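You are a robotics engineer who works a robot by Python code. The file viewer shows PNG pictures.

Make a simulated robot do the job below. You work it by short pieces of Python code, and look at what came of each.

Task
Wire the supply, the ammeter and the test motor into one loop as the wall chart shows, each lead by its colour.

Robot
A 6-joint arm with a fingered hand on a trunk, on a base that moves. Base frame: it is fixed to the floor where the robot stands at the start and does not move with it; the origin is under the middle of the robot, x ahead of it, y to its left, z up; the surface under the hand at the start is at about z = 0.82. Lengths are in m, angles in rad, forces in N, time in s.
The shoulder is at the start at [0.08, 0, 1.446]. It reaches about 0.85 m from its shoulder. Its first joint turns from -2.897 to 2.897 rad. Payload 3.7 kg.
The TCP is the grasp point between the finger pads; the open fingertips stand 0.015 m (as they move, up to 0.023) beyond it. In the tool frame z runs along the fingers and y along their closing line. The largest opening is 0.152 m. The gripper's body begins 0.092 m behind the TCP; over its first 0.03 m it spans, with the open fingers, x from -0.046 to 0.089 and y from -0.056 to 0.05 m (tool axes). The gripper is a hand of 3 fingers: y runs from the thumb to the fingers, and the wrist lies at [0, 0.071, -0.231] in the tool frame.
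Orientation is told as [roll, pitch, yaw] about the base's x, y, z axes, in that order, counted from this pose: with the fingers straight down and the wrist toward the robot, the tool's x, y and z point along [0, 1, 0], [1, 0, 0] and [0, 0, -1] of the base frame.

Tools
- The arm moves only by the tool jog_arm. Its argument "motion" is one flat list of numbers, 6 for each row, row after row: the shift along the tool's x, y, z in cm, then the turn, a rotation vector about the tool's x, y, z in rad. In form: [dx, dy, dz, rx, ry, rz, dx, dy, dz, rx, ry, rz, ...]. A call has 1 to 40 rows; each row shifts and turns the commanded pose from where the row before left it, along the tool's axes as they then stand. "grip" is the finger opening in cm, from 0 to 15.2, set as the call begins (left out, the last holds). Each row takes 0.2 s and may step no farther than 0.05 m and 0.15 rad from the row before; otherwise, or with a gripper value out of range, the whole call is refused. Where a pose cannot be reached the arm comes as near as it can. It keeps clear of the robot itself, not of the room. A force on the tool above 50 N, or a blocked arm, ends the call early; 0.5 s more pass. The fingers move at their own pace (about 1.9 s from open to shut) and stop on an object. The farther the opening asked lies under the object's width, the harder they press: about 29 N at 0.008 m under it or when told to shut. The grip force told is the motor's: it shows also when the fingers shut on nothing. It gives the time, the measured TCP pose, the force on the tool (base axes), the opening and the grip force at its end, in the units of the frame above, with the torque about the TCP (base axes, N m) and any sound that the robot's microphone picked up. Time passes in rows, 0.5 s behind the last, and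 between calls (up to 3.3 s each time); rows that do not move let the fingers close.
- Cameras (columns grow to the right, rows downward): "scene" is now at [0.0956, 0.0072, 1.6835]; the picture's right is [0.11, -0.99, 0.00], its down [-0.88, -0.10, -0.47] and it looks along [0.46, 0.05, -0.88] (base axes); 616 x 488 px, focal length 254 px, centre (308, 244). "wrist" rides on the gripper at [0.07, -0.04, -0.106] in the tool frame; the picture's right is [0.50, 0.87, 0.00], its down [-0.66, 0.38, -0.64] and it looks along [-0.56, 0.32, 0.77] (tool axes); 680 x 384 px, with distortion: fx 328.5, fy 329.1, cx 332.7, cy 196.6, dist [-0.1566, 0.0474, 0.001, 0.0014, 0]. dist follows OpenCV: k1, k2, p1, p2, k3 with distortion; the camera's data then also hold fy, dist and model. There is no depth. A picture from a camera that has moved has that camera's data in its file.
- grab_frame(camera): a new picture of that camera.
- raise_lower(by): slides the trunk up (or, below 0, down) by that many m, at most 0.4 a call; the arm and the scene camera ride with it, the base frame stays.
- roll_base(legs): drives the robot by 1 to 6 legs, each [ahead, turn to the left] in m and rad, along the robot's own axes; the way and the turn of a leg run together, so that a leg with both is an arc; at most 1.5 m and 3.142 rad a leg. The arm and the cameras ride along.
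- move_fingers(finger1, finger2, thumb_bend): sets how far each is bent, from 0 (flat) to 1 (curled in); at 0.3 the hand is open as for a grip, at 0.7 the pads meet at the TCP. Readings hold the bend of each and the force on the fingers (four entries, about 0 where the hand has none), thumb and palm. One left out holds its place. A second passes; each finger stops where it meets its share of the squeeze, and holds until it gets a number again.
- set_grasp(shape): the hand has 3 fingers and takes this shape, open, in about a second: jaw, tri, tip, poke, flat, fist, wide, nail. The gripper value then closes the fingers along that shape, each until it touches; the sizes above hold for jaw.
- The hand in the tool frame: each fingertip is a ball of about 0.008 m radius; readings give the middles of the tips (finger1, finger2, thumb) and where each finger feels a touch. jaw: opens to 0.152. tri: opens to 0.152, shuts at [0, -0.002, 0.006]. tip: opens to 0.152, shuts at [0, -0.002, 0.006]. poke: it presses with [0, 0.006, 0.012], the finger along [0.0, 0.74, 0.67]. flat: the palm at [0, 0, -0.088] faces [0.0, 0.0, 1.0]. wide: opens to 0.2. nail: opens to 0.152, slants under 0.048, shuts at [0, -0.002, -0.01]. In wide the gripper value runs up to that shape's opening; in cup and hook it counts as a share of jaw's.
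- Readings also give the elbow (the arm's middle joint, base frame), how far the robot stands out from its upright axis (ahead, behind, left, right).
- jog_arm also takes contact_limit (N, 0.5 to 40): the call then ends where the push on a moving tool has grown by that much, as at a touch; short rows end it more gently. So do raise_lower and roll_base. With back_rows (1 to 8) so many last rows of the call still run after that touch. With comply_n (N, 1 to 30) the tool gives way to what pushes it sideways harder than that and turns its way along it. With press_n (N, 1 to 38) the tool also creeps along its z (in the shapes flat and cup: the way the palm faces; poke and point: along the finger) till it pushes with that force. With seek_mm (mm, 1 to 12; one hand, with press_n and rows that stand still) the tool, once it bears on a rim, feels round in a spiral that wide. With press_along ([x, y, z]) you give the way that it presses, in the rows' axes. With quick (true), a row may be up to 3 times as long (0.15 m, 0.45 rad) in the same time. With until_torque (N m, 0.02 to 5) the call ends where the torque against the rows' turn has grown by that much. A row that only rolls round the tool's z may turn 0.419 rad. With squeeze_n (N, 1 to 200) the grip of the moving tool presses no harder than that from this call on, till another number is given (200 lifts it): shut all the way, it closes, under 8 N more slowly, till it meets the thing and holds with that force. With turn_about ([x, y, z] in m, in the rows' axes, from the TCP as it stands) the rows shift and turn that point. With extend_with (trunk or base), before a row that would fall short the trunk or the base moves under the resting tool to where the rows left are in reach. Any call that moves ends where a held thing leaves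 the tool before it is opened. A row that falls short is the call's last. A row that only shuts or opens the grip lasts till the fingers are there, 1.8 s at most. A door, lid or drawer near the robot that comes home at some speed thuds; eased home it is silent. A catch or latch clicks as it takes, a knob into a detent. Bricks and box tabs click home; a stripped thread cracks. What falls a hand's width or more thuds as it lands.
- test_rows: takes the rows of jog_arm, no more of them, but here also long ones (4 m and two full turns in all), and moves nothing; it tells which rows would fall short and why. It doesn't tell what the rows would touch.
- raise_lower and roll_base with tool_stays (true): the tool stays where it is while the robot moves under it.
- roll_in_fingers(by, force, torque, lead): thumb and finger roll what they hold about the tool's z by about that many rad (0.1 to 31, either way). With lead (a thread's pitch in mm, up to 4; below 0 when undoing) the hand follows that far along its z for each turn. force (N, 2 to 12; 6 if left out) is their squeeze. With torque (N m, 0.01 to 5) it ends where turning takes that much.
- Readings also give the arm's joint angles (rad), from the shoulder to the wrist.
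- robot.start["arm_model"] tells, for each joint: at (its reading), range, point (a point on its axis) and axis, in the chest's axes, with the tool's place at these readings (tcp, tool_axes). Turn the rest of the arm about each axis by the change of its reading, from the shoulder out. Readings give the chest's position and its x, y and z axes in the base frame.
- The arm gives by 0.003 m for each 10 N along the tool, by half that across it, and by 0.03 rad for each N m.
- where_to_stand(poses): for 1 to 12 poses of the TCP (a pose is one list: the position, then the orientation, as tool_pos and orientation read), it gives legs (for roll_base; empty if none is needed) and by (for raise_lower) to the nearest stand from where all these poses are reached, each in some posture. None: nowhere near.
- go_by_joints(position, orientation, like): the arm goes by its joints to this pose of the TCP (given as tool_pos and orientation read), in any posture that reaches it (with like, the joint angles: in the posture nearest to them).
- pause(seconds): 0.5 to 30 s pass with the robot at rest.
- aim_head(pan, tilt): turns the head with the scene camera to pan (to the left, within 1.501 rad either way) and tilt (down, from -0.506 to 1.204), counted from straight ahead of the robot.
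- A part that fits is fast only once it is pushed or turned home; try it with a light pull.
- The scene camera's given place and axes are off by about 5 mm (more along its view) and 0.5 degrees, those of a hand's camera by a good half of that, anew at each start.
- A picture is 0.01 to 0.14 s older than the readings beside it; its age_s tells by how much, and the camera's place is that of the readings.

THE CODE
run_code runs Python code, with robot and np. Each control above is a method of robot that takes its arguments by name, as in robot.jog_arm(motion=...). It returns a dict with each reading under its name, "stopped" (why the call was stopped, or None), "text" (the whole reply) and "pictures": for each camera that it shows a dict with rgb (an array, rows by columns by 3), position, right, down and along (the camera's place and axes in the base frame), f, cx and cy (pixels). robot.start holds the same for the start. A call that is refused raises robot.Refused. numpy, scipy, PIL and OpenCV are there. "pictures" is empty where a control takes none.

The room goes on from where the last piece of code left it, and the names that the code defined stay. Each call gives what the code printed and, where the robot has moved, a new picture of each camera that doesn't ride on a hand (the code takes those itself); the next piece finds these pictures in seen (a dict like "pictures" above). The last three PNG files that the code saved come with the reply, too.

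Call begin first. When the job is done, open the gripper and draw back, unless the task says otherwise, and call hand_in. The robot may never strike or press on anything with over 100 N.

Request:
begin()

```text
The code runs in /workdir/runs/start0.
clock: 0.0
tool_pos: [0.5374, 0.0312, 0.9235]
orientation: [0.0, -0.001, -0.001]
contact_force: [-0.2, -0.1, 0.2]
wrist_torque: [-0.02, -0.01, -0.02]
grip_width: 0.152
gripper_force: 0.0
shape: jaw
bend: [0.3, 0.3, 0.3]
finger forces: [0.0, 0.0, 0.0, 0.0, 0.0, 0.0]
fingertips: [[0.0734, 0.0423, 0.0059], [-0.0739, 0.0427, 0.0057], [0.0002, -0.0843, 0.0063]]
joint angles: [-0.061, 0.876, 0.0, 0.438, 0.044, -2.011, 0.066]
elbow: [0.3605, 0.0172, 1.2539]
trunk travel left (down, up): [-0.806, 0.034]
robot x, y, heading: [0.0001, 0.001, 0.0]
stands out: [0.66, 0.268, 0.304, 0.304]
chest position: [-0.0006, 0.0002, 1.4456]
chest axes: [[1.0, 0.0, 0.0], [0.0, 1.0, 0.0], [0.0, 0.0, 1.0]]
head pan, tilt: [0.11, 1.084]
at 0 s; pictures: scene
```

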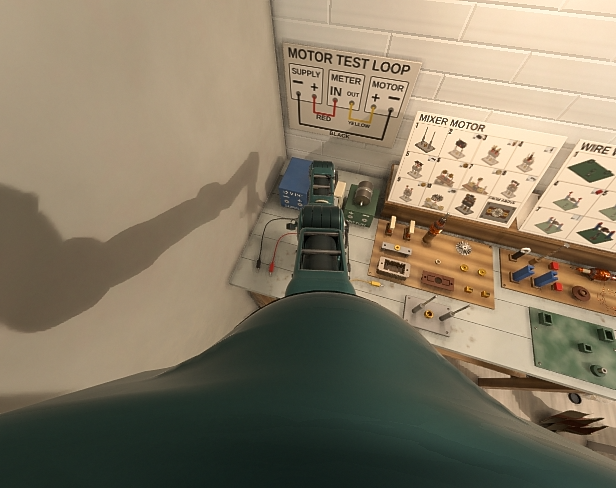

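```python
import numpy as np, cv2
from PIL import Image
print(robot.start.keys())
print(robot.start['arm_model'])
r=robot.grab_frame(camera='wrist')
print(r['text'])
p=r['pictures']['wrist']
print({k:v for k,v in p.items() if k!='rgb'})
Image.fromarray(p['rgb']).resize((1360,768),Image.LANCZOS).save('w.png')
s=robot.start['pictures']['scene']
print({k:v for k,v in s.items() if k!='rgb'})
Image.fromarray(s['rgb'][30:330,200:500]).resize((1200,1200),Image.LANCZOS).save('s.png')
```

```text
dict_keys(['stopped', 'text', 'clock', 'tool_pos', 'orientation', 'contact_force', 'wrist_torque', 'grip_width', 'gripper_force', 'shape', 'bend', 'finger forces', 'fingertips', 'joint angles', 'elbow', 'trunk travel left (down, up)', 'robot x, y, heading', 'stands out', 'chest position', 'chest axes', 'head pan, tilt', 'pictures', 'arm_model'])
{'at': [-0.06126, 0.87563, 0.0, 0.43755, 0.04363, -2.0101, 0.06562], 'range': [[-2.86234, 2.86234], [-1.15192, 2.16421], [0.0, 0.0], [0.03491, 2.56563], [-2.86234, 2.86234], [-2.00713, 0.95993], [-3.00197, 3.00197]], 'point': [[0.0799, 0.0, 0.0983], [0.0799, 0.0, 0.0001], [0.1584, 0.0048, -0.0655], [0.364, 0.0174, -0.1916], [0.4359, 0.0218, -0.2468], [0.6076, 0.0324, -0.2922], [0.5627, 0.0324, -0.3458]], 'axis': [[0.0, 0.0, -1.0], [0.0613, -0.9981, 0.0], [0.0, 0.0, 0.0], [0.0613, -0.9981, 0.0], [0.9652, 0.0592, -0.2547], [0.0501, -0.9979, -0.0421], [-0.6428, 0.0001, -0.7661]], 'slides': [False, False, False, False, False, False, False], 'tcp': [0.5369, 0.0324, -0.5227], 'tool_axes': [[0.0001, 1.0, 0.0], [1.0, -0.0001, 0.0], [0.0, 0.0, -1.0]]}
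taken
{'position': array([0.4973, 0.0992, 1.0316]), 'right': array([ 8.662e-01,  4.997e-01, -8.000e-04]), 'down': array([ 0.3826, -0.6623,  0.6442]), 'along': array([ 0.3213, -0.5583, -0.7649]), 'f': 328.5, 'cx': 332.7, 'cy': 196.6, 'fy': 329.1, 'dist': array([-0.1566,  0.0474,  0.001 ,  0.0014,  0.    ]), 'model': 'radial', 'age_s': 0.053}
{'position': array([0.0956, 0.0072, 1.6835]), 'right': array([ 0.1094, -0.994 ,  0.    ]), 'down': array([-0.8786, -0.0967, -0.4677]), 'along': array([ 0.4648,  0.0512, -0.8839]), 'f': 254.3, 'cx': 308.0, 'cy': 244.0, 'age_s': 0.048}
at 0 s; pictures: w.png, s.png
```

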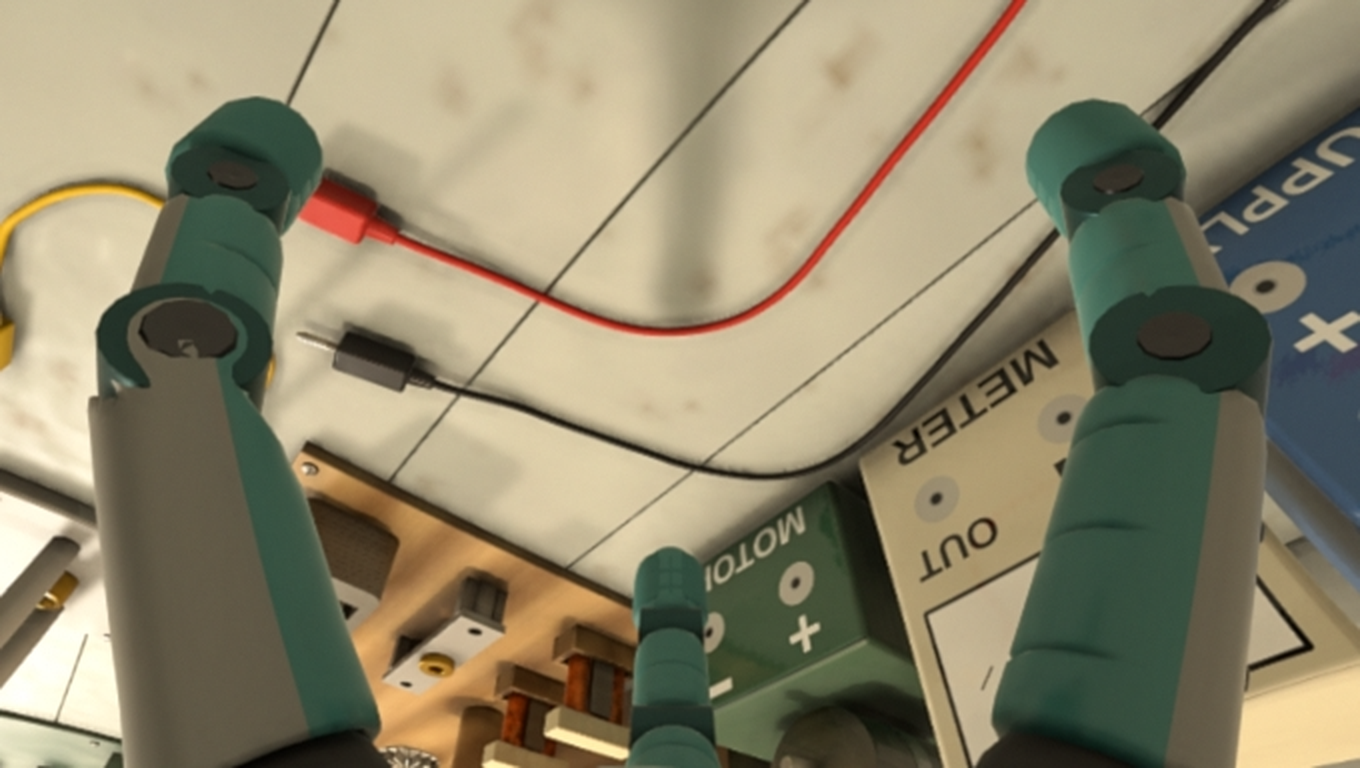

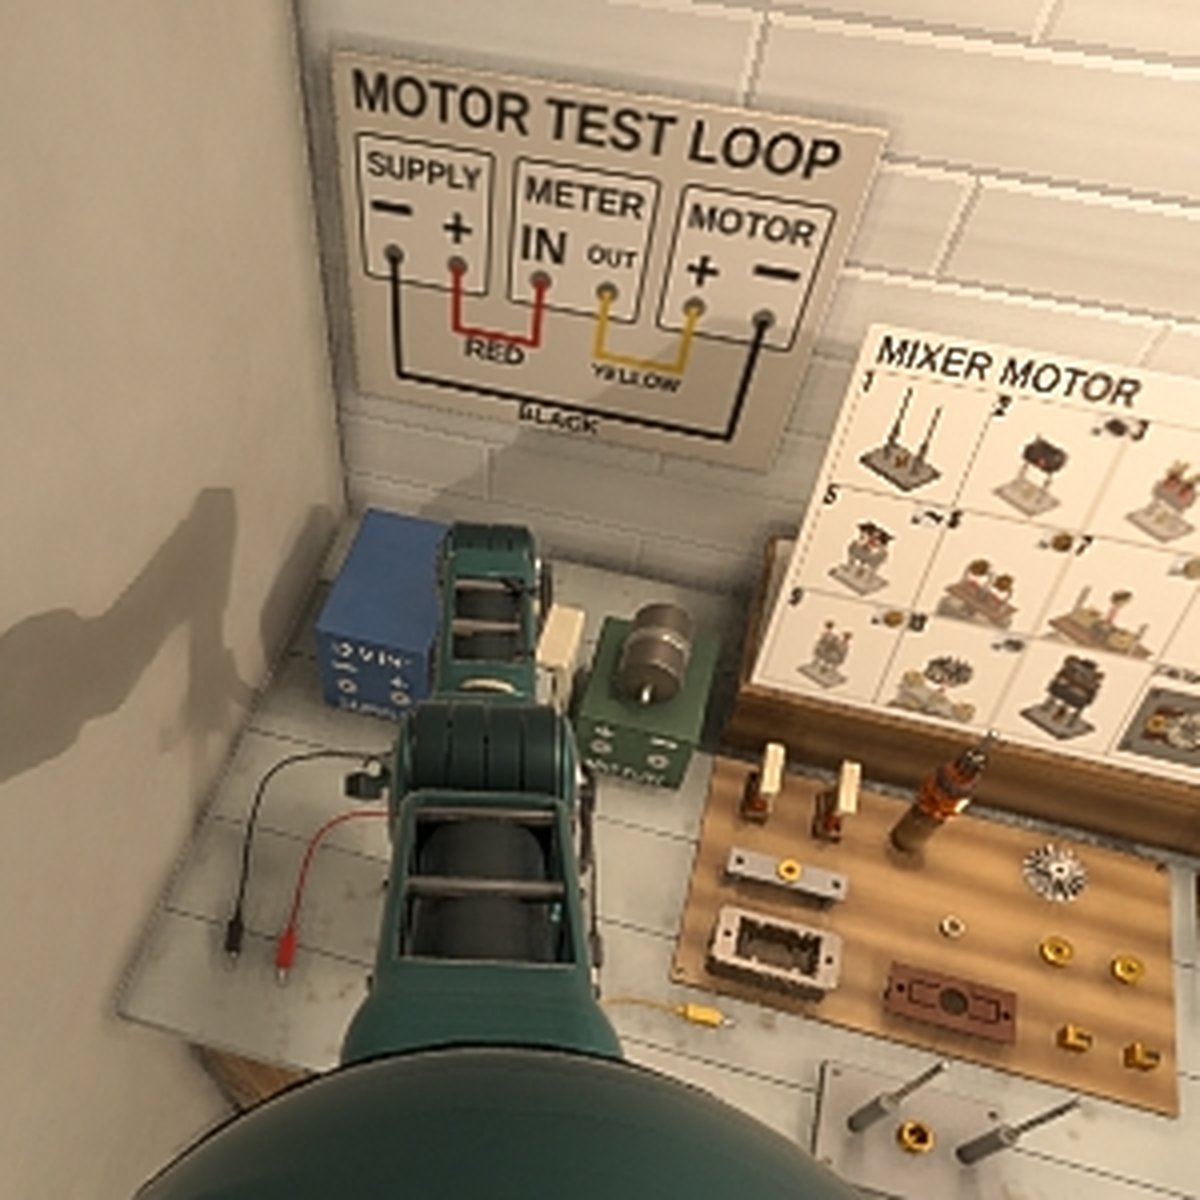

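```python
from scipy.spatial.transform import Rotation as Rot
R0=np.array([[0,1,0],[1,0,0],[0,0,-1]],float).T
def Rof(o): return Rot.from_euler('xyz',o).as_matrix()@R0
def oof(R): return Rot.from_matrix(R@R0.T).as_euler('xyz')
def ray(p,u,v):
    fy=p.get('fy',p['f'])
    if 'dist' in p:
        K=np.array([[p['f'],0,p['cx']],[0,fy,p['cy']],[0,0,1.]])
        x,y=cv2.undistortPointsIter(np.array([[[u,v]]],float),K,np.array(p['dist']),None,None,(3,50,1e-9))[0,0]
    else: x,y=(u-p['cx'])/p['f'],(v-p['cy'])/fy
    d=np.array(p['right'])*x+np.array(p['down'])*y+np.array(p['along'])
    return np.array(p['position']),d/np.linalg.norm(d)
def onz(p,u,v,z=0.82):
    o,d=ray(p,u,v); return o+d*(z-o[2])/d[2]
def proj(p,P):
    P=np.atleast_2d(P)-p['position']
    X=np.stack([P@p['right'],P@p['down'],P@p['along']],1)
    K=np.array([[p['f'],0,p['cx']],[0,p.get('fy',p['f']),p['cy']],[0,0,1.]])
    return cv2.projectPoints(X,np.zeros(3),np.zeros(3),K,np.array(p.get('dist',np.zeros(5))))[0][:,0]
def tri(obs):
    A=np.zeros((3,3));b=np.zeros(3)
    for p,u,v in obs:
        o,d=ray(p,u,v);M=np.eye(3)-np.outer(d,d);A+=M;b+=M@o
    X=np.linalg.solve(A,b)
    return X,[np.round(proj(p,X)[0]-[u,v],1) for p,u,v in obs]
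np.set_printoptions(precision=4,suppress=True,linewidth=160)
s0=s;w0=p
for n,(u,v) in dict(tablecorner=(120,1015),backcorner=(345,515),blk=(234,935),red=(287,950),yel=(703,1015),supL=(325,705),motR=(680,790),board=(672,982),board2=(712,758)).items():
    print(n,onz(s0,200+u/4-.375,30+v/4-.375))
for n,(u,v) in dict(blk=(375,362),red=(335,210),board=(305,445),motL=(835,485)).items():
    print(n,onz(w0,u/2,v/2))
```

```text
tablecorner [0.362  0.3165 0.82  ]
backcorner [0.9885 0.2096 0.82  ]
blk [0.4491 0.2314 0.82  ]
red [0.4397 0.1802 0.82  ]
yel [ 0.4186 -0.1979  0.82  ]
supL [0.7162 0.1894 0.82  ]
motR [ 0.6521 -0.1783  0.82  ]
board [ 0.4469 -0.1705  0.82  ]
board2 [ 0.6939 -0.2107  0.82  ]
blk [ 0.4725 -0.1012  0.82  ]
red [ 0.4414 -0.0403  0.82  ]
board [ 0.4535 -0.1689  0.82  ]
motL [ 0.6861 -0.0644  0.82  ]
at 0 s; pictures: none, as the robot has not moved
```

```python
last={'r':robot.start}
def upd(r):
    last['r']=r; return r
def pose():
    r=last['r']; return np.array(r['tool_pos']),Rof(r['orientation'])
def rows_to(p0,Ra,p1,Rb,ds=0.03,da=0.12):
    rv=Rot.from_matrix(Ra.T@Rb).as_rotvec()
    n=int(max(1,np.ceil(np.linalg.norm(p1-p0)/ds),np.ceil(np.linalg.norm(rv)/da)))
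    rows=[];R=Ra.copy()
    for i in range(n):
        rows.append(list(R.T@(p1-p0)/n*100)+list(rv/n))
        R=R@Rot.from_rotvec(rv/n).as_matrix()
    return rows
def flat(rows): return [float(x) for r in rows for x in r]
def brief(r):
    print('t',r.get('clock'),'pos',r['tool_pos'],'ori',r['orientation'],'F',r['contact_force'],'T',r['wrist_torque'],'w',r['grip_width'],'gf',r['gripper_force'],'stop',r['stopped'])
def goto(p1,Rb=None,ds=0.03,da=0.12,show=True,**kw):
    p0,Ra=pose()
    if Rb is None: Rb=Ra
    rows=rows_to(p0,Ra,np.array(p1,float),Rb,ds,da)
    while rows:
        r=upd(robot.jog_arm(motion=flat(rows[:40]),**kw)); rows=rows[40:]
        if r['stopped']: break
    if show: brief(r)
    return r
def test(p1,Rb=None):
    p0,Ra=pose()
    if Rb is None: Rb=Ra
    rows=rows_to(p0,Ra,np.array(p1,float),Rb,0.05,0.15)
    r=robot.test_rows(motion=flat(rows)); print(r['text']); return r
def grab(c): return robot.grab_frame(camera=c)['pictures'][c]
def save(p,name,box=None,k=2):
    im=p['rgb']
    if box: im=im[box[1]:box[3],box[0]:box[2]]
    Image.fromarray(im).resize((int(im.shape[1]*k),int(im.shape[0]*k)),Image.LANCZOS).save(name)
r=goto([0.50,0.03,1.10],Rof([0,0,0]))
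print(r['text'])
w1=grab('wrist');save(w1,'w1.png')
test([0.40,-0.38,1.12],Rof([0,0,-0.8]))
```

```text
t 0.6 pos [0.5366, 0.0337, 0.925] ori [0.0, -0.001, -0.001] F [-0.6, 0.1, 0.7] T [-0.02, -0.01, 0.03] w 0.152 gf 0.1 stop None
clock: 0.6
tool_pos: [0.5366, 0.0337, 0.925]
orientation: [0.0, -0.001, -0.001]
contact_force: [-0.6, 0.1, 0.7]
wrist_torque: [-0.02, -0.01, 0.03]
grip_width: 0.152
gripper_force: 0.1
shape: jaw
bend: [0.3, 0.3, 0.3]
finger forces: [0.0, 0.0, 0.1, 0.1, 0.1, 0.0]
fingertips: [[0.0734, 0.0423, 0.0059], [-0.0739, 0.0427, 0.0057], [0.0002, -0.0843, 0.0063]]
joint angles: [-0.061, 0.869, 0.0, 0.459, 0.044, -2.025, 0.066]
elbow: [0.3615, 0.0168, 1.2537]
out of reach, approached as far as the arm can: row 1 (row 1: joint 5 at its end (1 is at the shoulder); short by 0.024 m and 0.0 rad)
joints allow a turn about the tool's z of: [2.967, -2.967]
trunk travel left (down, up): [-0.806, 0.034]
robot x, y, heading: [0.0001, 0.001, 0.0]
stands out: [0.66, 0.268, 0.304, 0.304]
chest position: [-0.0007, 0.0002, 1.4456]
chest axes: [[1.0, 0.0, 0.0], [0.0, 1.0, 0.0], [0.0, 0.0, 1.0]]
head pan, tilt: [0.11, 1.084]
would fall short: row 1, 2, 3, 4, 5, 6, 10 (row 1: joint 5 at its end (1 is at the shoulder); short by 0.046 m and 0.07 rad; no clear posture reaches the last pose from here; with extend_with the robot looks for a place from which the rows are in reach)
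fingertips at the last pose, as now bent (base frame): [[0.483, -0.361, 1.114], [0.378, -0.462, 1.114], [0.343, -0.321, 1.114]]
at 1 s; pictures: scene, w1.png
```

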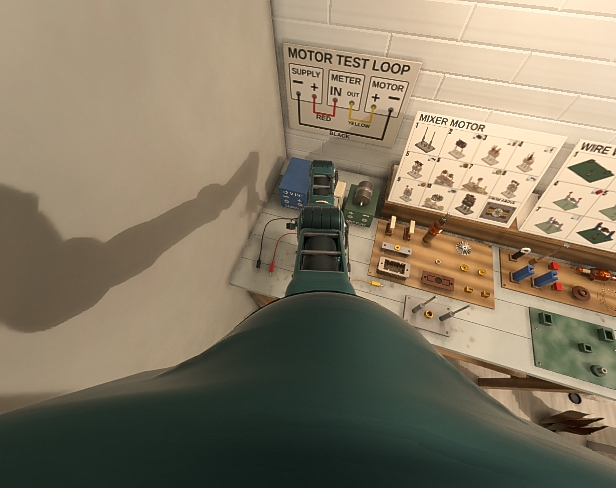

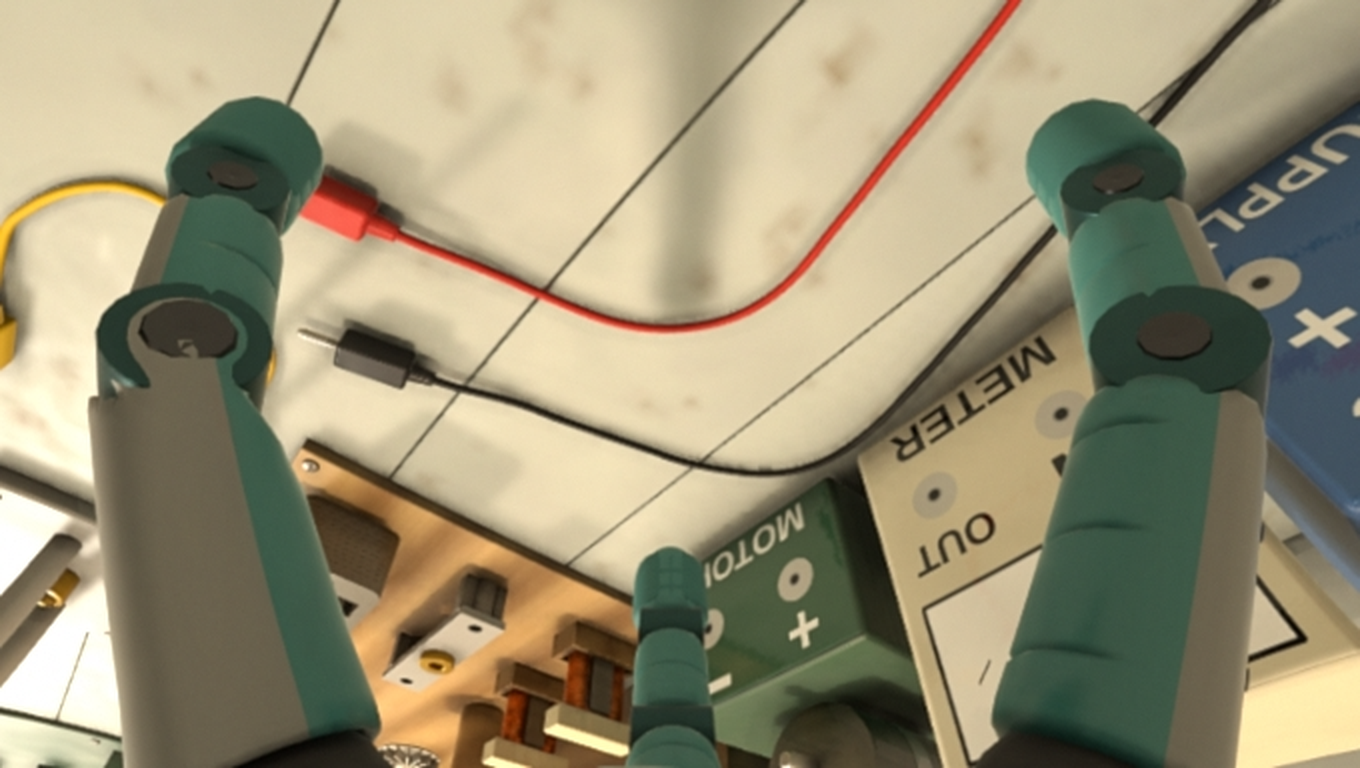

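```python
AM=robot.start['arm_model']
JI=[0,1,3,4,5,6]
q0=np.array(AM['at']);PT=np.array(AM['point']);AX=np.array(AM['axis']);RG=np.array(AM['range'])
T0R=np.array(AM['tool_axes']).T;T0p=np.array(AM['tcp'])
def rod(a,t):
    a=a/np.linalg.norm(a);K=np.array([[0,-a[2],a[1]],[a[2],0,-a[0]],[-a[1],a[0],0]])
    return np.eye(3)+np.sin(t)*K+(1-np.cos(t))*K@K
def chest():
    r=last['r'];return np.array(r['chest position']),np.array(r['chest axes']).T
def fk(q,ch=None,full=False):
    cp,cR=ch if ch is not None else chest()
    R=cR.copy();p=cp.copy();pts=[];axs=[]
    for i in JI:
        pts.append(R@PT[i]+p);axs.append(R@AX[i])
        Ri=rod(AX[i],q[i]-q0[i]);p=p+R@(PT[i]-Ri@PT[i]);R=R@Ri
    if full: return R@T0p+p,R@T0R,np.array(pts),np.array(axs)
    return R@T0p+p,R@T0R
def ik(P,R,qi,ch=None,it=60,lim=True):
    q=np.array(qi,float).copy()
    for k in range(it):
        p,Rr,pts,axs=fk(q,ch,True)
        e=np.r_[P-p,0.3*Rot.from_matrix(R@Rr.T).as_rotvec()]
        if np.linalg.norm(e)<1e-4: return q,0.
        J=np.vstack([np.cross(axs,p-pts).T,0.3*axs.T])
        dq=J.T@np.linalg.solve(J@J.T+1e-4*np.eye(6),e)
        m=np.abs(dq).max()
        if m>0.4:dq*=0.4/m
        q[JI]+=dq
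        if lim:q=np.clip(q,RG[:,0],RG[:,1])
    return q,np.linalg.norm(e)
def margin(q): return np.min(np.minimum(q-RG[:,0],RG[:,1]-q)[JI])
rng=np.random.default_rng(0)
def ikall(P,R,ch=None,n=14):
    out=[]
    for k in range(n):
        qi=np.array([0,0.7,0,1.0,rng.uniform(-2.8,2.8),rng.uniform(-2,0.9),rng.uniform(-3,3)])
        q,e=ik(np.array(P,float),R,qi,ch,40)
        if e==0 and not any(np.abs(q-o).max()<0.05 for o in out): out.append(q)
    return out
print(fk(np.array(last['r']['joint angles'])))
import time
t=time.time()
for yaw in np.arange(-3,3.1,0.5):
    print(round(yaw,1),[np.round(q[JI],2).tolist() for q in ikall([0.46,0.05,0.83],Rof([0,0,yaw]))])
print(time.time()-t)
for pit in [-0.3,-0.6,-0.9]:
    print(pit,[np.round(q[JI],2).tolist() for q in ikall([0.55,0.03,1.08],Rof([0,pit,0]))])
```

```text
(array([0.5364, 0.0325, 0.9247]), array([[ 0.0001,  1.    , -0.0001],
       [ 1.    , -0.0001,  0.0003],
       [ 0.0003, -0.0001, -1.    ]]))
-3.0 []
-2.5 [[-0.02, 0.09, 1.43, 0.47, -0.97, 2.37]]
-2.0 [[0.04, 0.17, 1.32, 0.67, -1.26, 1.82]]
-1.5 [[0.05, 0.29, 1.15, 0.69, -1.55, 1.39]]
-1.0 [[0.02, 0.42, 0.95, 0.57, -1.77, 0.98]]
-0.5 [[-0.04, 0.53, 0.76, 0.35, -1.89, 0.54]]
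0.0 [[-0.11, 0.59, 0.63, 0.08, -1.92, 0.11]]
0.5 [[-0.19, 0.57, 0.67, -0.21, -1.91, -0.31]]
1.0 [[-0.26, 0.48, 0.85, -0.47, -1.85, -0.75]]
1.5 [[-0.3, 0.36, 1.05, -0.65, -1.68, -1.18]]
2.0 [[-0.31, 0.23, 1.24, -0.7, -1.42, -1.59]]
2.5 [[-0.28, 0.13, 1.38, -0.6, -1.12, -2.06]]
3.0 [[-0.19, 0.06, 1.46, -0.28, -0.87, -2.7]]
1.8003828525543213
-0.3 []
-0.6 []
-0.9 []
at 1 s; pictures: none, as the robot has not moved
```

```python
def Rt(psi,tau=0,side=1):
    d=np.array([np.cos(psi),np.sin(psi),0]);y=side*np.array([-np.sin(psi),np.cos(psi),0])
    z=np.sin(tau)*d-np.cos(tau)*np.array([0,0,1.]);return np.stack([np.cross(y,z),y,z],1)
def sh(P,R,ch=None): return [np.round(q[JI],2).tolist() for q in ikall(P,R,ch)]
for tau in [0,0.3,0.6,0.9]:
    print('insert',tau,sh([0.66,0.03,0.86],Rt(-0.17,tau)))
    print('view',tau,sh([0.52,0.03,0.98],Rt(-0.17,tau)))
    print('pick',tau,sh([0.45,0.0,0.83],Rt(np.pi-0.17,tau)))
    print('pick other',tau,sh([0.45,0.0,0.83],Rt(np.pi-0.17,tau,-1)))
for n,(u,v) in dict(pin=(298,337),f=(338,350),b=(412,372),e=(435,382),s1=(350,335),s2=(335,368)).items():
    print(n,onz(w0,u/2,v/2,0.826))
```

```text
insert 0 []
view 0 []
pick 0 [[0.19, 0.22, 1.26, 0.7, -1.51, 1.49]]
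pick other 0 [[-0.18, 0.3, 1.14, -0.65, -1.69, -1.22]]
insert 0.3 []
view 0.3 [[-0.28, 0.34, 1.62, -0.81, -1.92, -1.31]]
pick 0.3 [[0.19, 0.5, 0.76, 0.69, -1.57, 1.55]]
pick other 0.3 [[-0.13, 0.63, 0.51, -0.58, -1.63, -1.27]]
insert 0.6 []
view 0.6 [[-0.36, 0.16, 1.76, -0.9, -1.74, -1.07]]
pick 0.6 []
pick other 0.6 []
insert 0.9 []
view 0.9 [[-0.44, 0.02, 1.76, -1.06, -1.55, -0.72]]
pick 0.9 []
pick other 0.9 []
pin [ 0.4412 -0.0991  0.826 ]
f [ 0.4578 -0.0972  0.826 ]
b [ 0.4884 -0.0928  0.826 ]
e [ 0.4985 -0.0931  0.826 ]
s1 [ 0.4606 -0.0872  0.826 ]
s2 [ 0.4586 -0.1073  0.826 ]
at 1 s; pictures: none, as the robot has not moved
```

```python
def chk(P,R,n=12,start=None):
    p0,Ra=pose() if start is None else start[:2]
    q=np.array(last['r']['joint angles']) if start is None else start[2]
    rv=Rot.from_matrix(Ra.T@R).as_rotvec();ok=True;mm=[]
    for k in range(1,n+1):
        q,e=ik(p0+(np.array(P)-p0)*k/n,Ra@Rot.from_rotvec(rv*k/n).as_matrix(),q)
        mm.append(round(margin(q),2) if e==0 else -round(e,3))
    print('margins',[float(m) for m in mm],'q',np.round(q[JI],2))
    return np.array(P),R,q
a=chk([0.49,0.03,0.915],Rof([0,-0.15,0.1]))
b=chk([0.50,0.03,0.96],Rt(-0.17,0.6),start=a)
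test(a[0],a[1]);
```

```text
margins [-0.031, -0.047, -0.059, -0.069, -0.077, -0.084, -0.089, -0.094, -0.097, -0.1, -0.102, -0.104] q [-0.07  0.46  1.27 -0.02 -2.01 -0.03]
margins [-0.104, -0.1, -0.092, -0.08, -0.065, -0.047, -0.027, -0.005, 0.05, 0.12, 0.2, 0.29] q [-0.38  0.09  1.77 -0.9  -1.72 -1.01]
would fall short: row 1, 2 (row 1: joint 5 at its end (1 is at the shoulder); short by 0.024 m and 0.087 rad; no clear posture reaches the last pose from here; it does with the base 0.45 m ahead and 0.0 to the left; it does with the tool turned by [0.052, -0.524, 0.0] rad about the base axes; with extend_with the robot looks for a place from which the rows are in reach)
fingertips at the last pose, as now bent (base frame): [[0.525, 0.106, 0.915], [0.54, -0.04, 0.915], [0.408, 0.02, 0.896]]
at 1 s; pictures: scene
```

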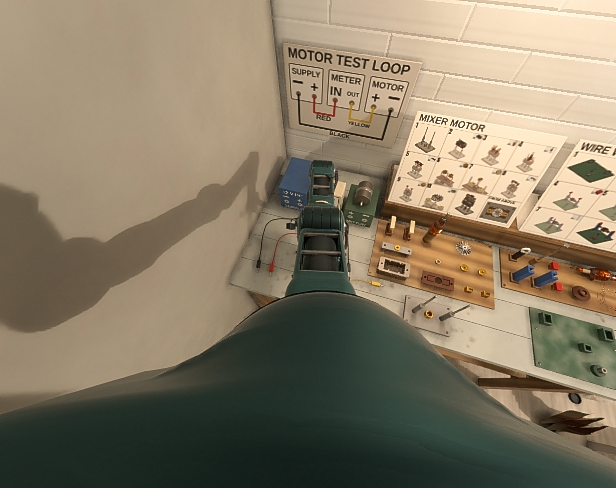

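```python
def qnow(): return np.array(last['r']['joint angles'],float)
def jpath(qs,ds=0.025,da=0.1):
    out=[]
    for qa,qb in zip(qs[:-1],qs[1:]):
        n=1
        while True:
            Ps=[fk(qa+(qb-qa)*k/n) for k in range(n+1)]
            if all(np.linalg.norm(a[0]-b[0])<ds and np.linalg.norm(Rot.from_matrix(a[1].T@b[1]).as_rotvec())<da for a,b in zip(Ps[:-1],Ps[1:])):break
            n+=1
        out+=Ps if not out else Ps[1:]
    return out
def path_rows(Ps):
    return [list(a[1].T@(b[0]-a[0])*100)+list(Rot.from_matrix(a[1].T@b[1]).as_rotvec()) for a,b in zip(Ps[:-1],Ps[1:])]
def runpath(Ps,show=True,**kw):
    rows=path_rows([pose()]+Ps[1:])
    while rows:
        r=upd(robot.jog_arm(motion=flat(rows[:40]),**kw)); rows=rows[40:]
        if r['stopped'] or 'out of reach' in r['text']:
            print(r['text']);break
    if show: brief(r)
    return r
qg=ikall([0.50,0.03,0.98],Rt(-0.17,0.6))[0]
Ps=jpath([qnow(),qg])
tips=np.array(last['r']['fingertips'])
for P,R in Ps[::2]: print(P,(P+tips@R.T).min(0),(P+tips@R.T).max(0))
print(robot.test_rows(motion=flat(path_rows(Ps)))['text'])
```

```text
[0.5364 0.0325 0.9247] [ 0.4521 -0.0414  0.9184] [0.5791 0.1059 0.9189]
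[0.5478 0.0364 0.912 ] [ 0.4657 -0.0294  0.8973] [0.6025 0.1157 0.9127]
[0.5552 0.0404 0.9049] [ 0.4783 -0.0151  0.8837] [0.6198 0.1236 0.913 ]
[0.5583 0.0441 0.9032] [0.4892 0.0007 0.8777] [0.6303 0.1287 0.9189]
[0.557  0.0468 0.9067] [ 0.4976 -0.0067  0.8793] [0.6338 0.1302 0.9295]
[0.5514 0.0478 0.915 ] [ 0.5029 -0.0162  0.8885] [0.6302 0.1275 0.9441]
[0.5415 0.0465 0.928 ] [ 0.5044 -0.0259  0.9018] [0.6201 0.1203 0.9618]
[0.5276 0.0424 0.9456] [ 0.4866 -0.0362  0.9111] [0.6039 0.1083 0.9822]
[0.5101 0.035  0.9675] [ 0.463  -0.0475  0.925 ] [0.5827 0.0915 1.0049]
every row is in reach
fingertips at the last pose, as now bent (base frame): [[0.452, 0.081, 0.934], [0.571, 0.06, 1.016], [0.49, -0.054, 0.975]]
at 1 s; pictures: scene
```

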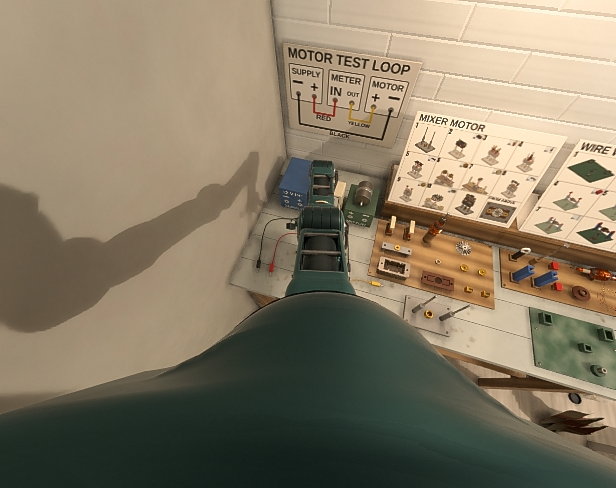

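```python
r=runpath(Ps,contact_limit=10)
print(r['joint angles'],r['chest position'])
w2=grab('wrist');save(w2,'w2.png')
s2=grab('scene');save(s2,'s2.png',(200,130,440,340),5)
```

```text
t 6.9 pos [0.5005, 0.0288, 0.9802] ori [-0.595, 0.004, 1.405] F [-0.4, 0.0, -0.1] T [-0.01, -0.01, 0.01] w 0.152 gf 0.1 stop None
[-0.377, 0.105, 0.0, 1.829, -0.908, -1.765, -1.075] [-0.0008, 0.0002, 1.4456]
at 7 s; pictures: scene, w2.png, s2.png
```

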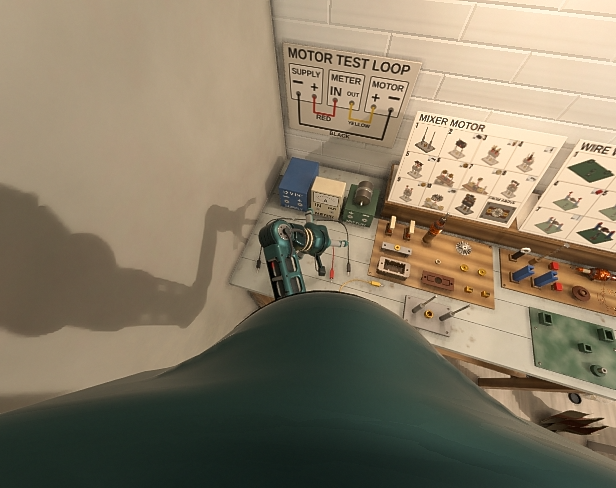

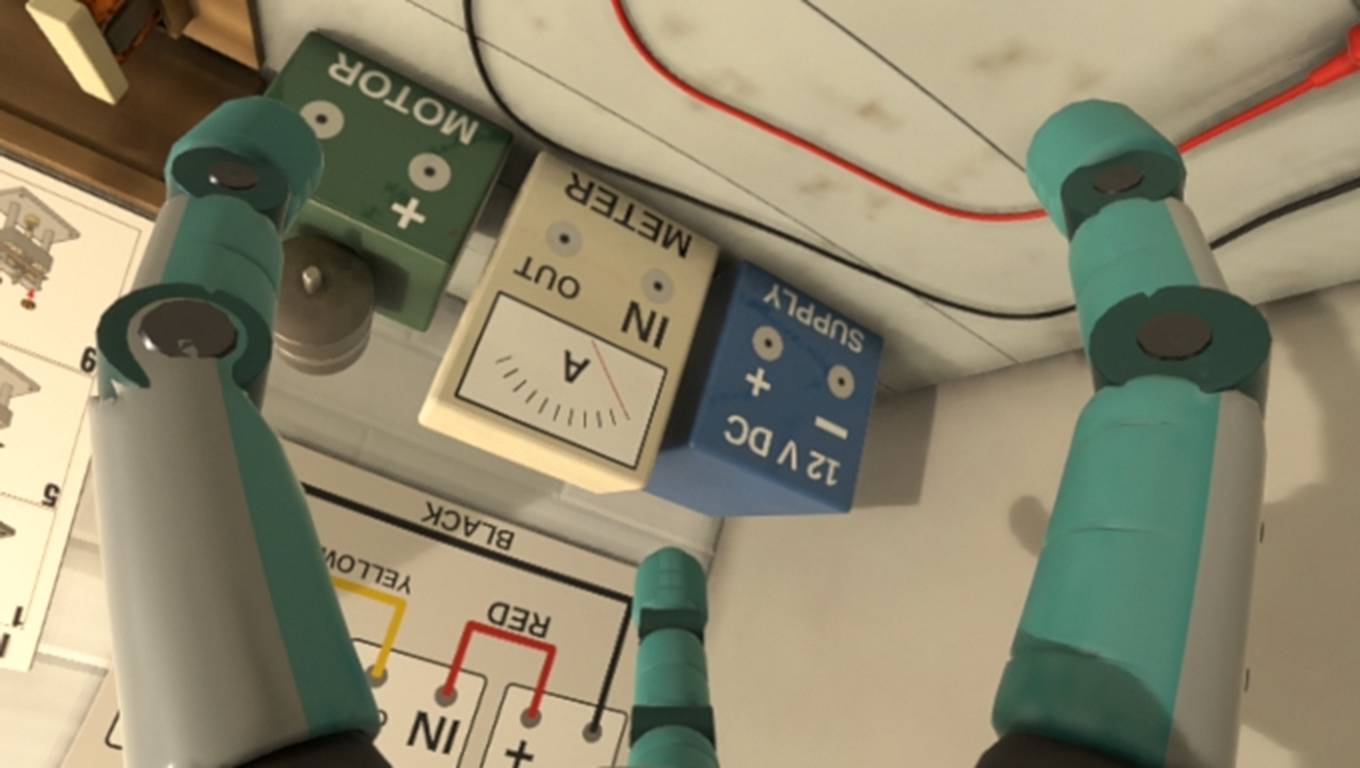

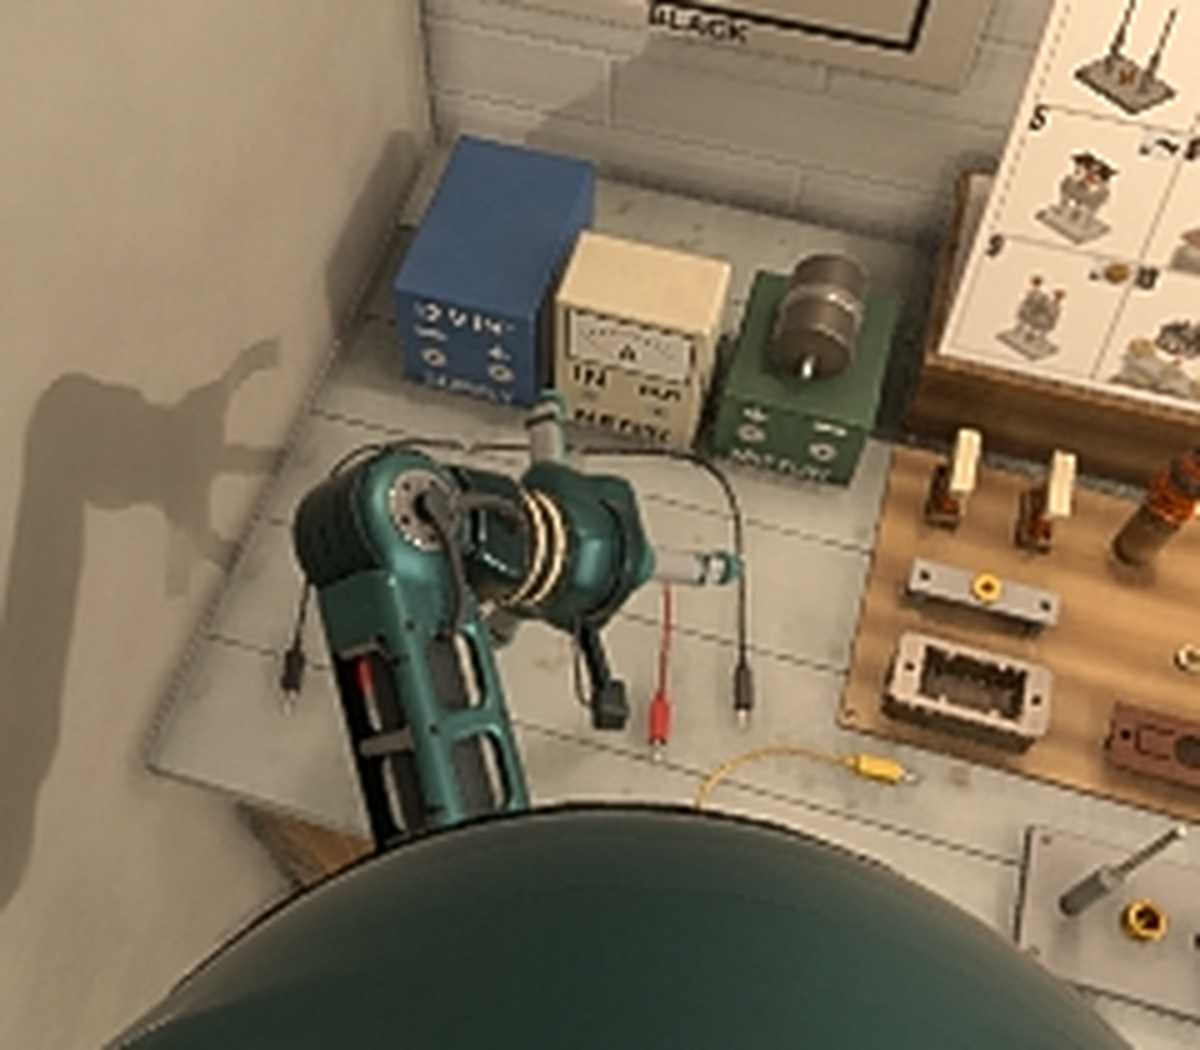

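```python
def darkc(p,u,v,rad=4):
    g=p['rgb'].astype(float).mean(2)
    for it in range(3):
        ui,vi=int(round(u)),int(round(v))
        sub=g[vi-rad:vi+rad+1,ui-rad:ui+rad+1]
        yy,xx=np.mgrid[vi-rad:vi+rad+1,ui-rad:ui+rad+1]
        m=(xx-u)**2+(yy-v)**2<=rad**2
        hi=np.percentile(sub[m],80);lo=sub[m].min()
        w=np.clip(hi-0.3*(hi-lo)-sub,0,None)*m
        u,v=(w*xx).sum()/w.sum(),(w*yy).sum()/w.sum()
    return u,v
o0={'S+':(1266,287),'IN':(1064,417),'OUT':(936,499),'M+':(796,583)}
o2={'S-':(841,381),'S+':(767,343),'IN':(658,286),'OUT':(564,238),'M+':(429,171),'M-':(322,119)}
OBS={k:[(w2,*darkc(w2,v[0]/2-.25,v[1]/2-.25))] for k,v in o2.items()}
for k,v in o0.items():
    OBS[k].append((w0,*darkc(w0,v[0]/2-.25,v[1]/2-.25)))
    print(k,tri(OBS[k]))
views=[]
for P,R in [([0.56,0.08,0.93],Rt(-0.17,0.5)),([0.54,-0.06,0.93],Rt(-0.17,0.5))]:
    chk(P,R)
```

```text
S+ (array([0.708 , 0.1146, 0.8658]), [array([-1.5,  0.8]), array([-0.3, -3.2])])
IN (array([0.6928, 0.042 , 0.8667]), [array([-1.5,  1.1]), array([-0.4, -2.7])])
OUT (array([ 0.6819, -0.0125,  0.8671]), [array([-1.4,  1.2]), array([-0.4, -2.4])])
M+ (array([ 0.6685, -0.0846,  0.8669]), [array([-1.2,  1.2]), array([-0.3, -1.9])])
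margins [0.24, 0.25, 0.25, 0.26, 0.26, 0.27, 0.27, 0.28, 0.29, 0.3, 0.31, 0.32] q [-0.41  0.37  1.31 -0.84 -1.69 -0.9 ]
margins [0.26, 0.29, 0.31, 0.33, 0.35, 0.38, 0.4, 0.42, 0.44, 0.46, 0.48, 0.51] q [-0.08  0.2   1.56 -0.8  -1.5  -1.19]
at 7 s; pictures: none, as the robot has not moved
```

```python
def gw():
    p=grab('wrist');p['tp'],p['tR']=pose();return p
def gojoint(P,R,**kw):
    q,e=ik(np.array(P,float),R,qnow())
    if e>0:
        c=ikall(P,R);q=min(c,key=lambda x:np.abs(x-qnow()).sum())
    Ps=jpath([qnow(),q]);Ps[-1]=(np.array(P,float),R)
    tips=np.array(last['r']['fingertips'])
    T=np.vstack([P_+tips@R_.T for P_,R_ in Ps]);print('tips box',T.min(0),T.max(0))
    if kw.pop('dry',False):return Ps
    return runpath(Ps,**kw)
goto([0.56,0.08,0.93],Rt(-0.17,0.5));robot.pause(seconds=0.5);w3=gw();save(w3,'w3.png')
goto([0.54,-0.05,0.93],Rt(-0.17,0.5));robot.pause(seconds=0.5);w4=gw();save(w4,'w4.png')
chk([0.50,-0.03,0.93],Rt(0.5,0.3))
chk([0.42,-0.06,0.95],Rt(0.5,-0.1))
```

```text
t 8.2 pos [0.5601, 0.0816, 0.928] ori [-0.501, 0.0, 1.393] F [-0.5, 0.0, 0.2] T [-0.01, -0.01, -0.01] w 0.152 gf 0.0 stop None
t 10.3 pos [0.5418, -0.0498, 0.9321] ori [-0.503, -0.005, 1.405] F [-0.7, 0.3, 0.2] T [0.0, -0.02, -0.03] w 0.152 gf 0.0 stop None
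margins [0.51, 0.54, 0.56, 0.58, 0.61, 0.63, 0.65, 0.66, 0.68, 0.69, 0.71, 0.72] q [ 0.    0.09  1.77 -0.49 -1.29 -1.97]
margins [0.48, 0.47, 0.46, 0.45, 0.44, 0.43, 0.41, 0.4, 0.38, 0.37, 0.36, 0.34] q [-0.04  0.11  1.86 -0.66 -1.67 -2.24]
at 11 s; pictures: scene, w3.png, w4.png
```

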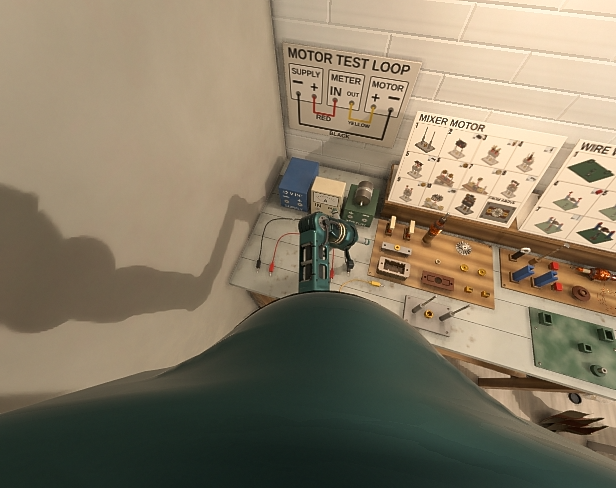

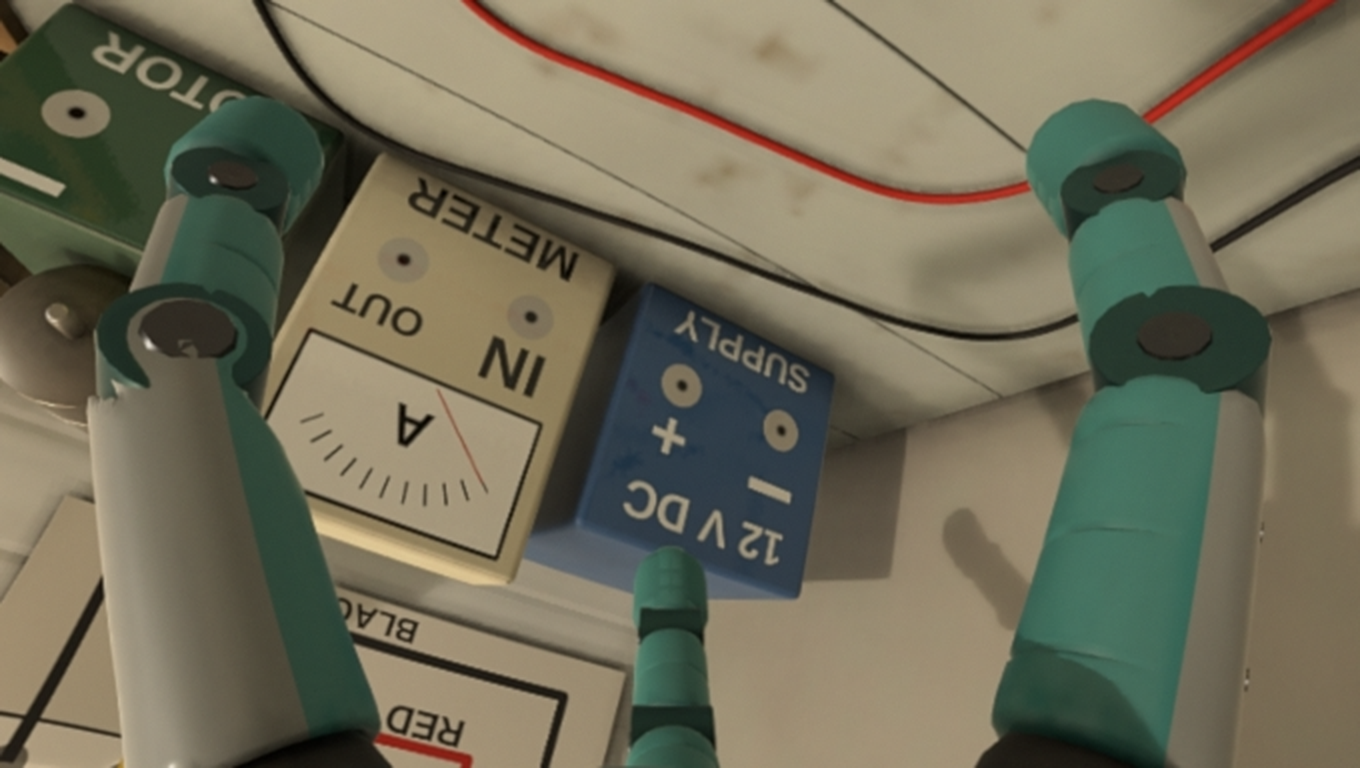

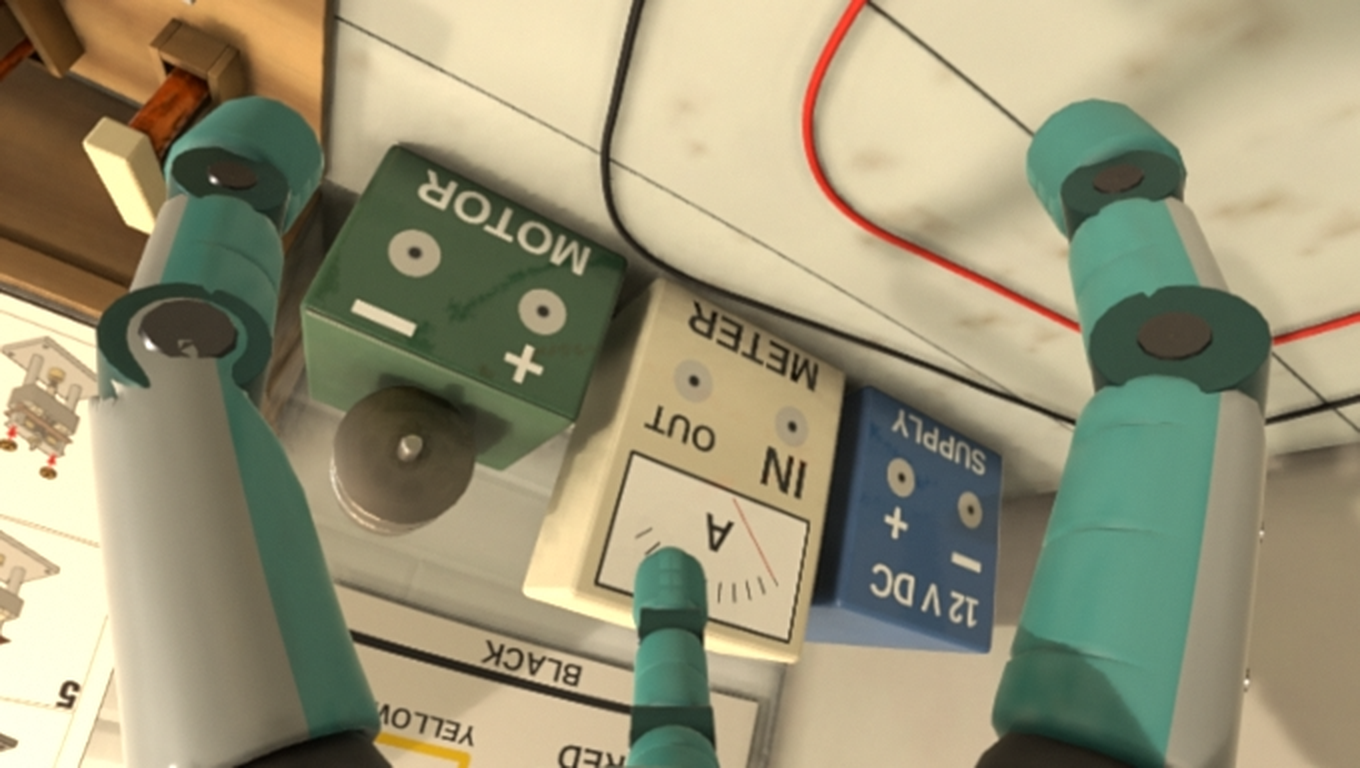

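```python
goto([0.52,-0.02,0.94],Rt(0.7,0.3));robot.pause(seconds=0.5);w5=gw();save(w5,'w5.png')
goto([0.36,-0.07,0.94],Rt(0.5,-0.2));robot.pause(seconds=0.5);w6=gw();save(w6,'w6.png')
```

```text
t 12.8 pos [0.5186, -0.0222, 0.9384] ori [-0.294, -0.001, 2.277] F [0.1, 0.3, -0.9] T [-0.02, 0.0, 0.03] w 0.152 gf 0.2 stop None
t 15.0 pos [0.3607, -0.071, 0.9405] ori [0.196, 0.0, 2.068] F [-0.1, -1.1, -0.7] T [0.02, 0.01, 0.0] w 0.152 gf 0.1 stop None
at 16 s; pictures: scene, w5.png, w6.png
```

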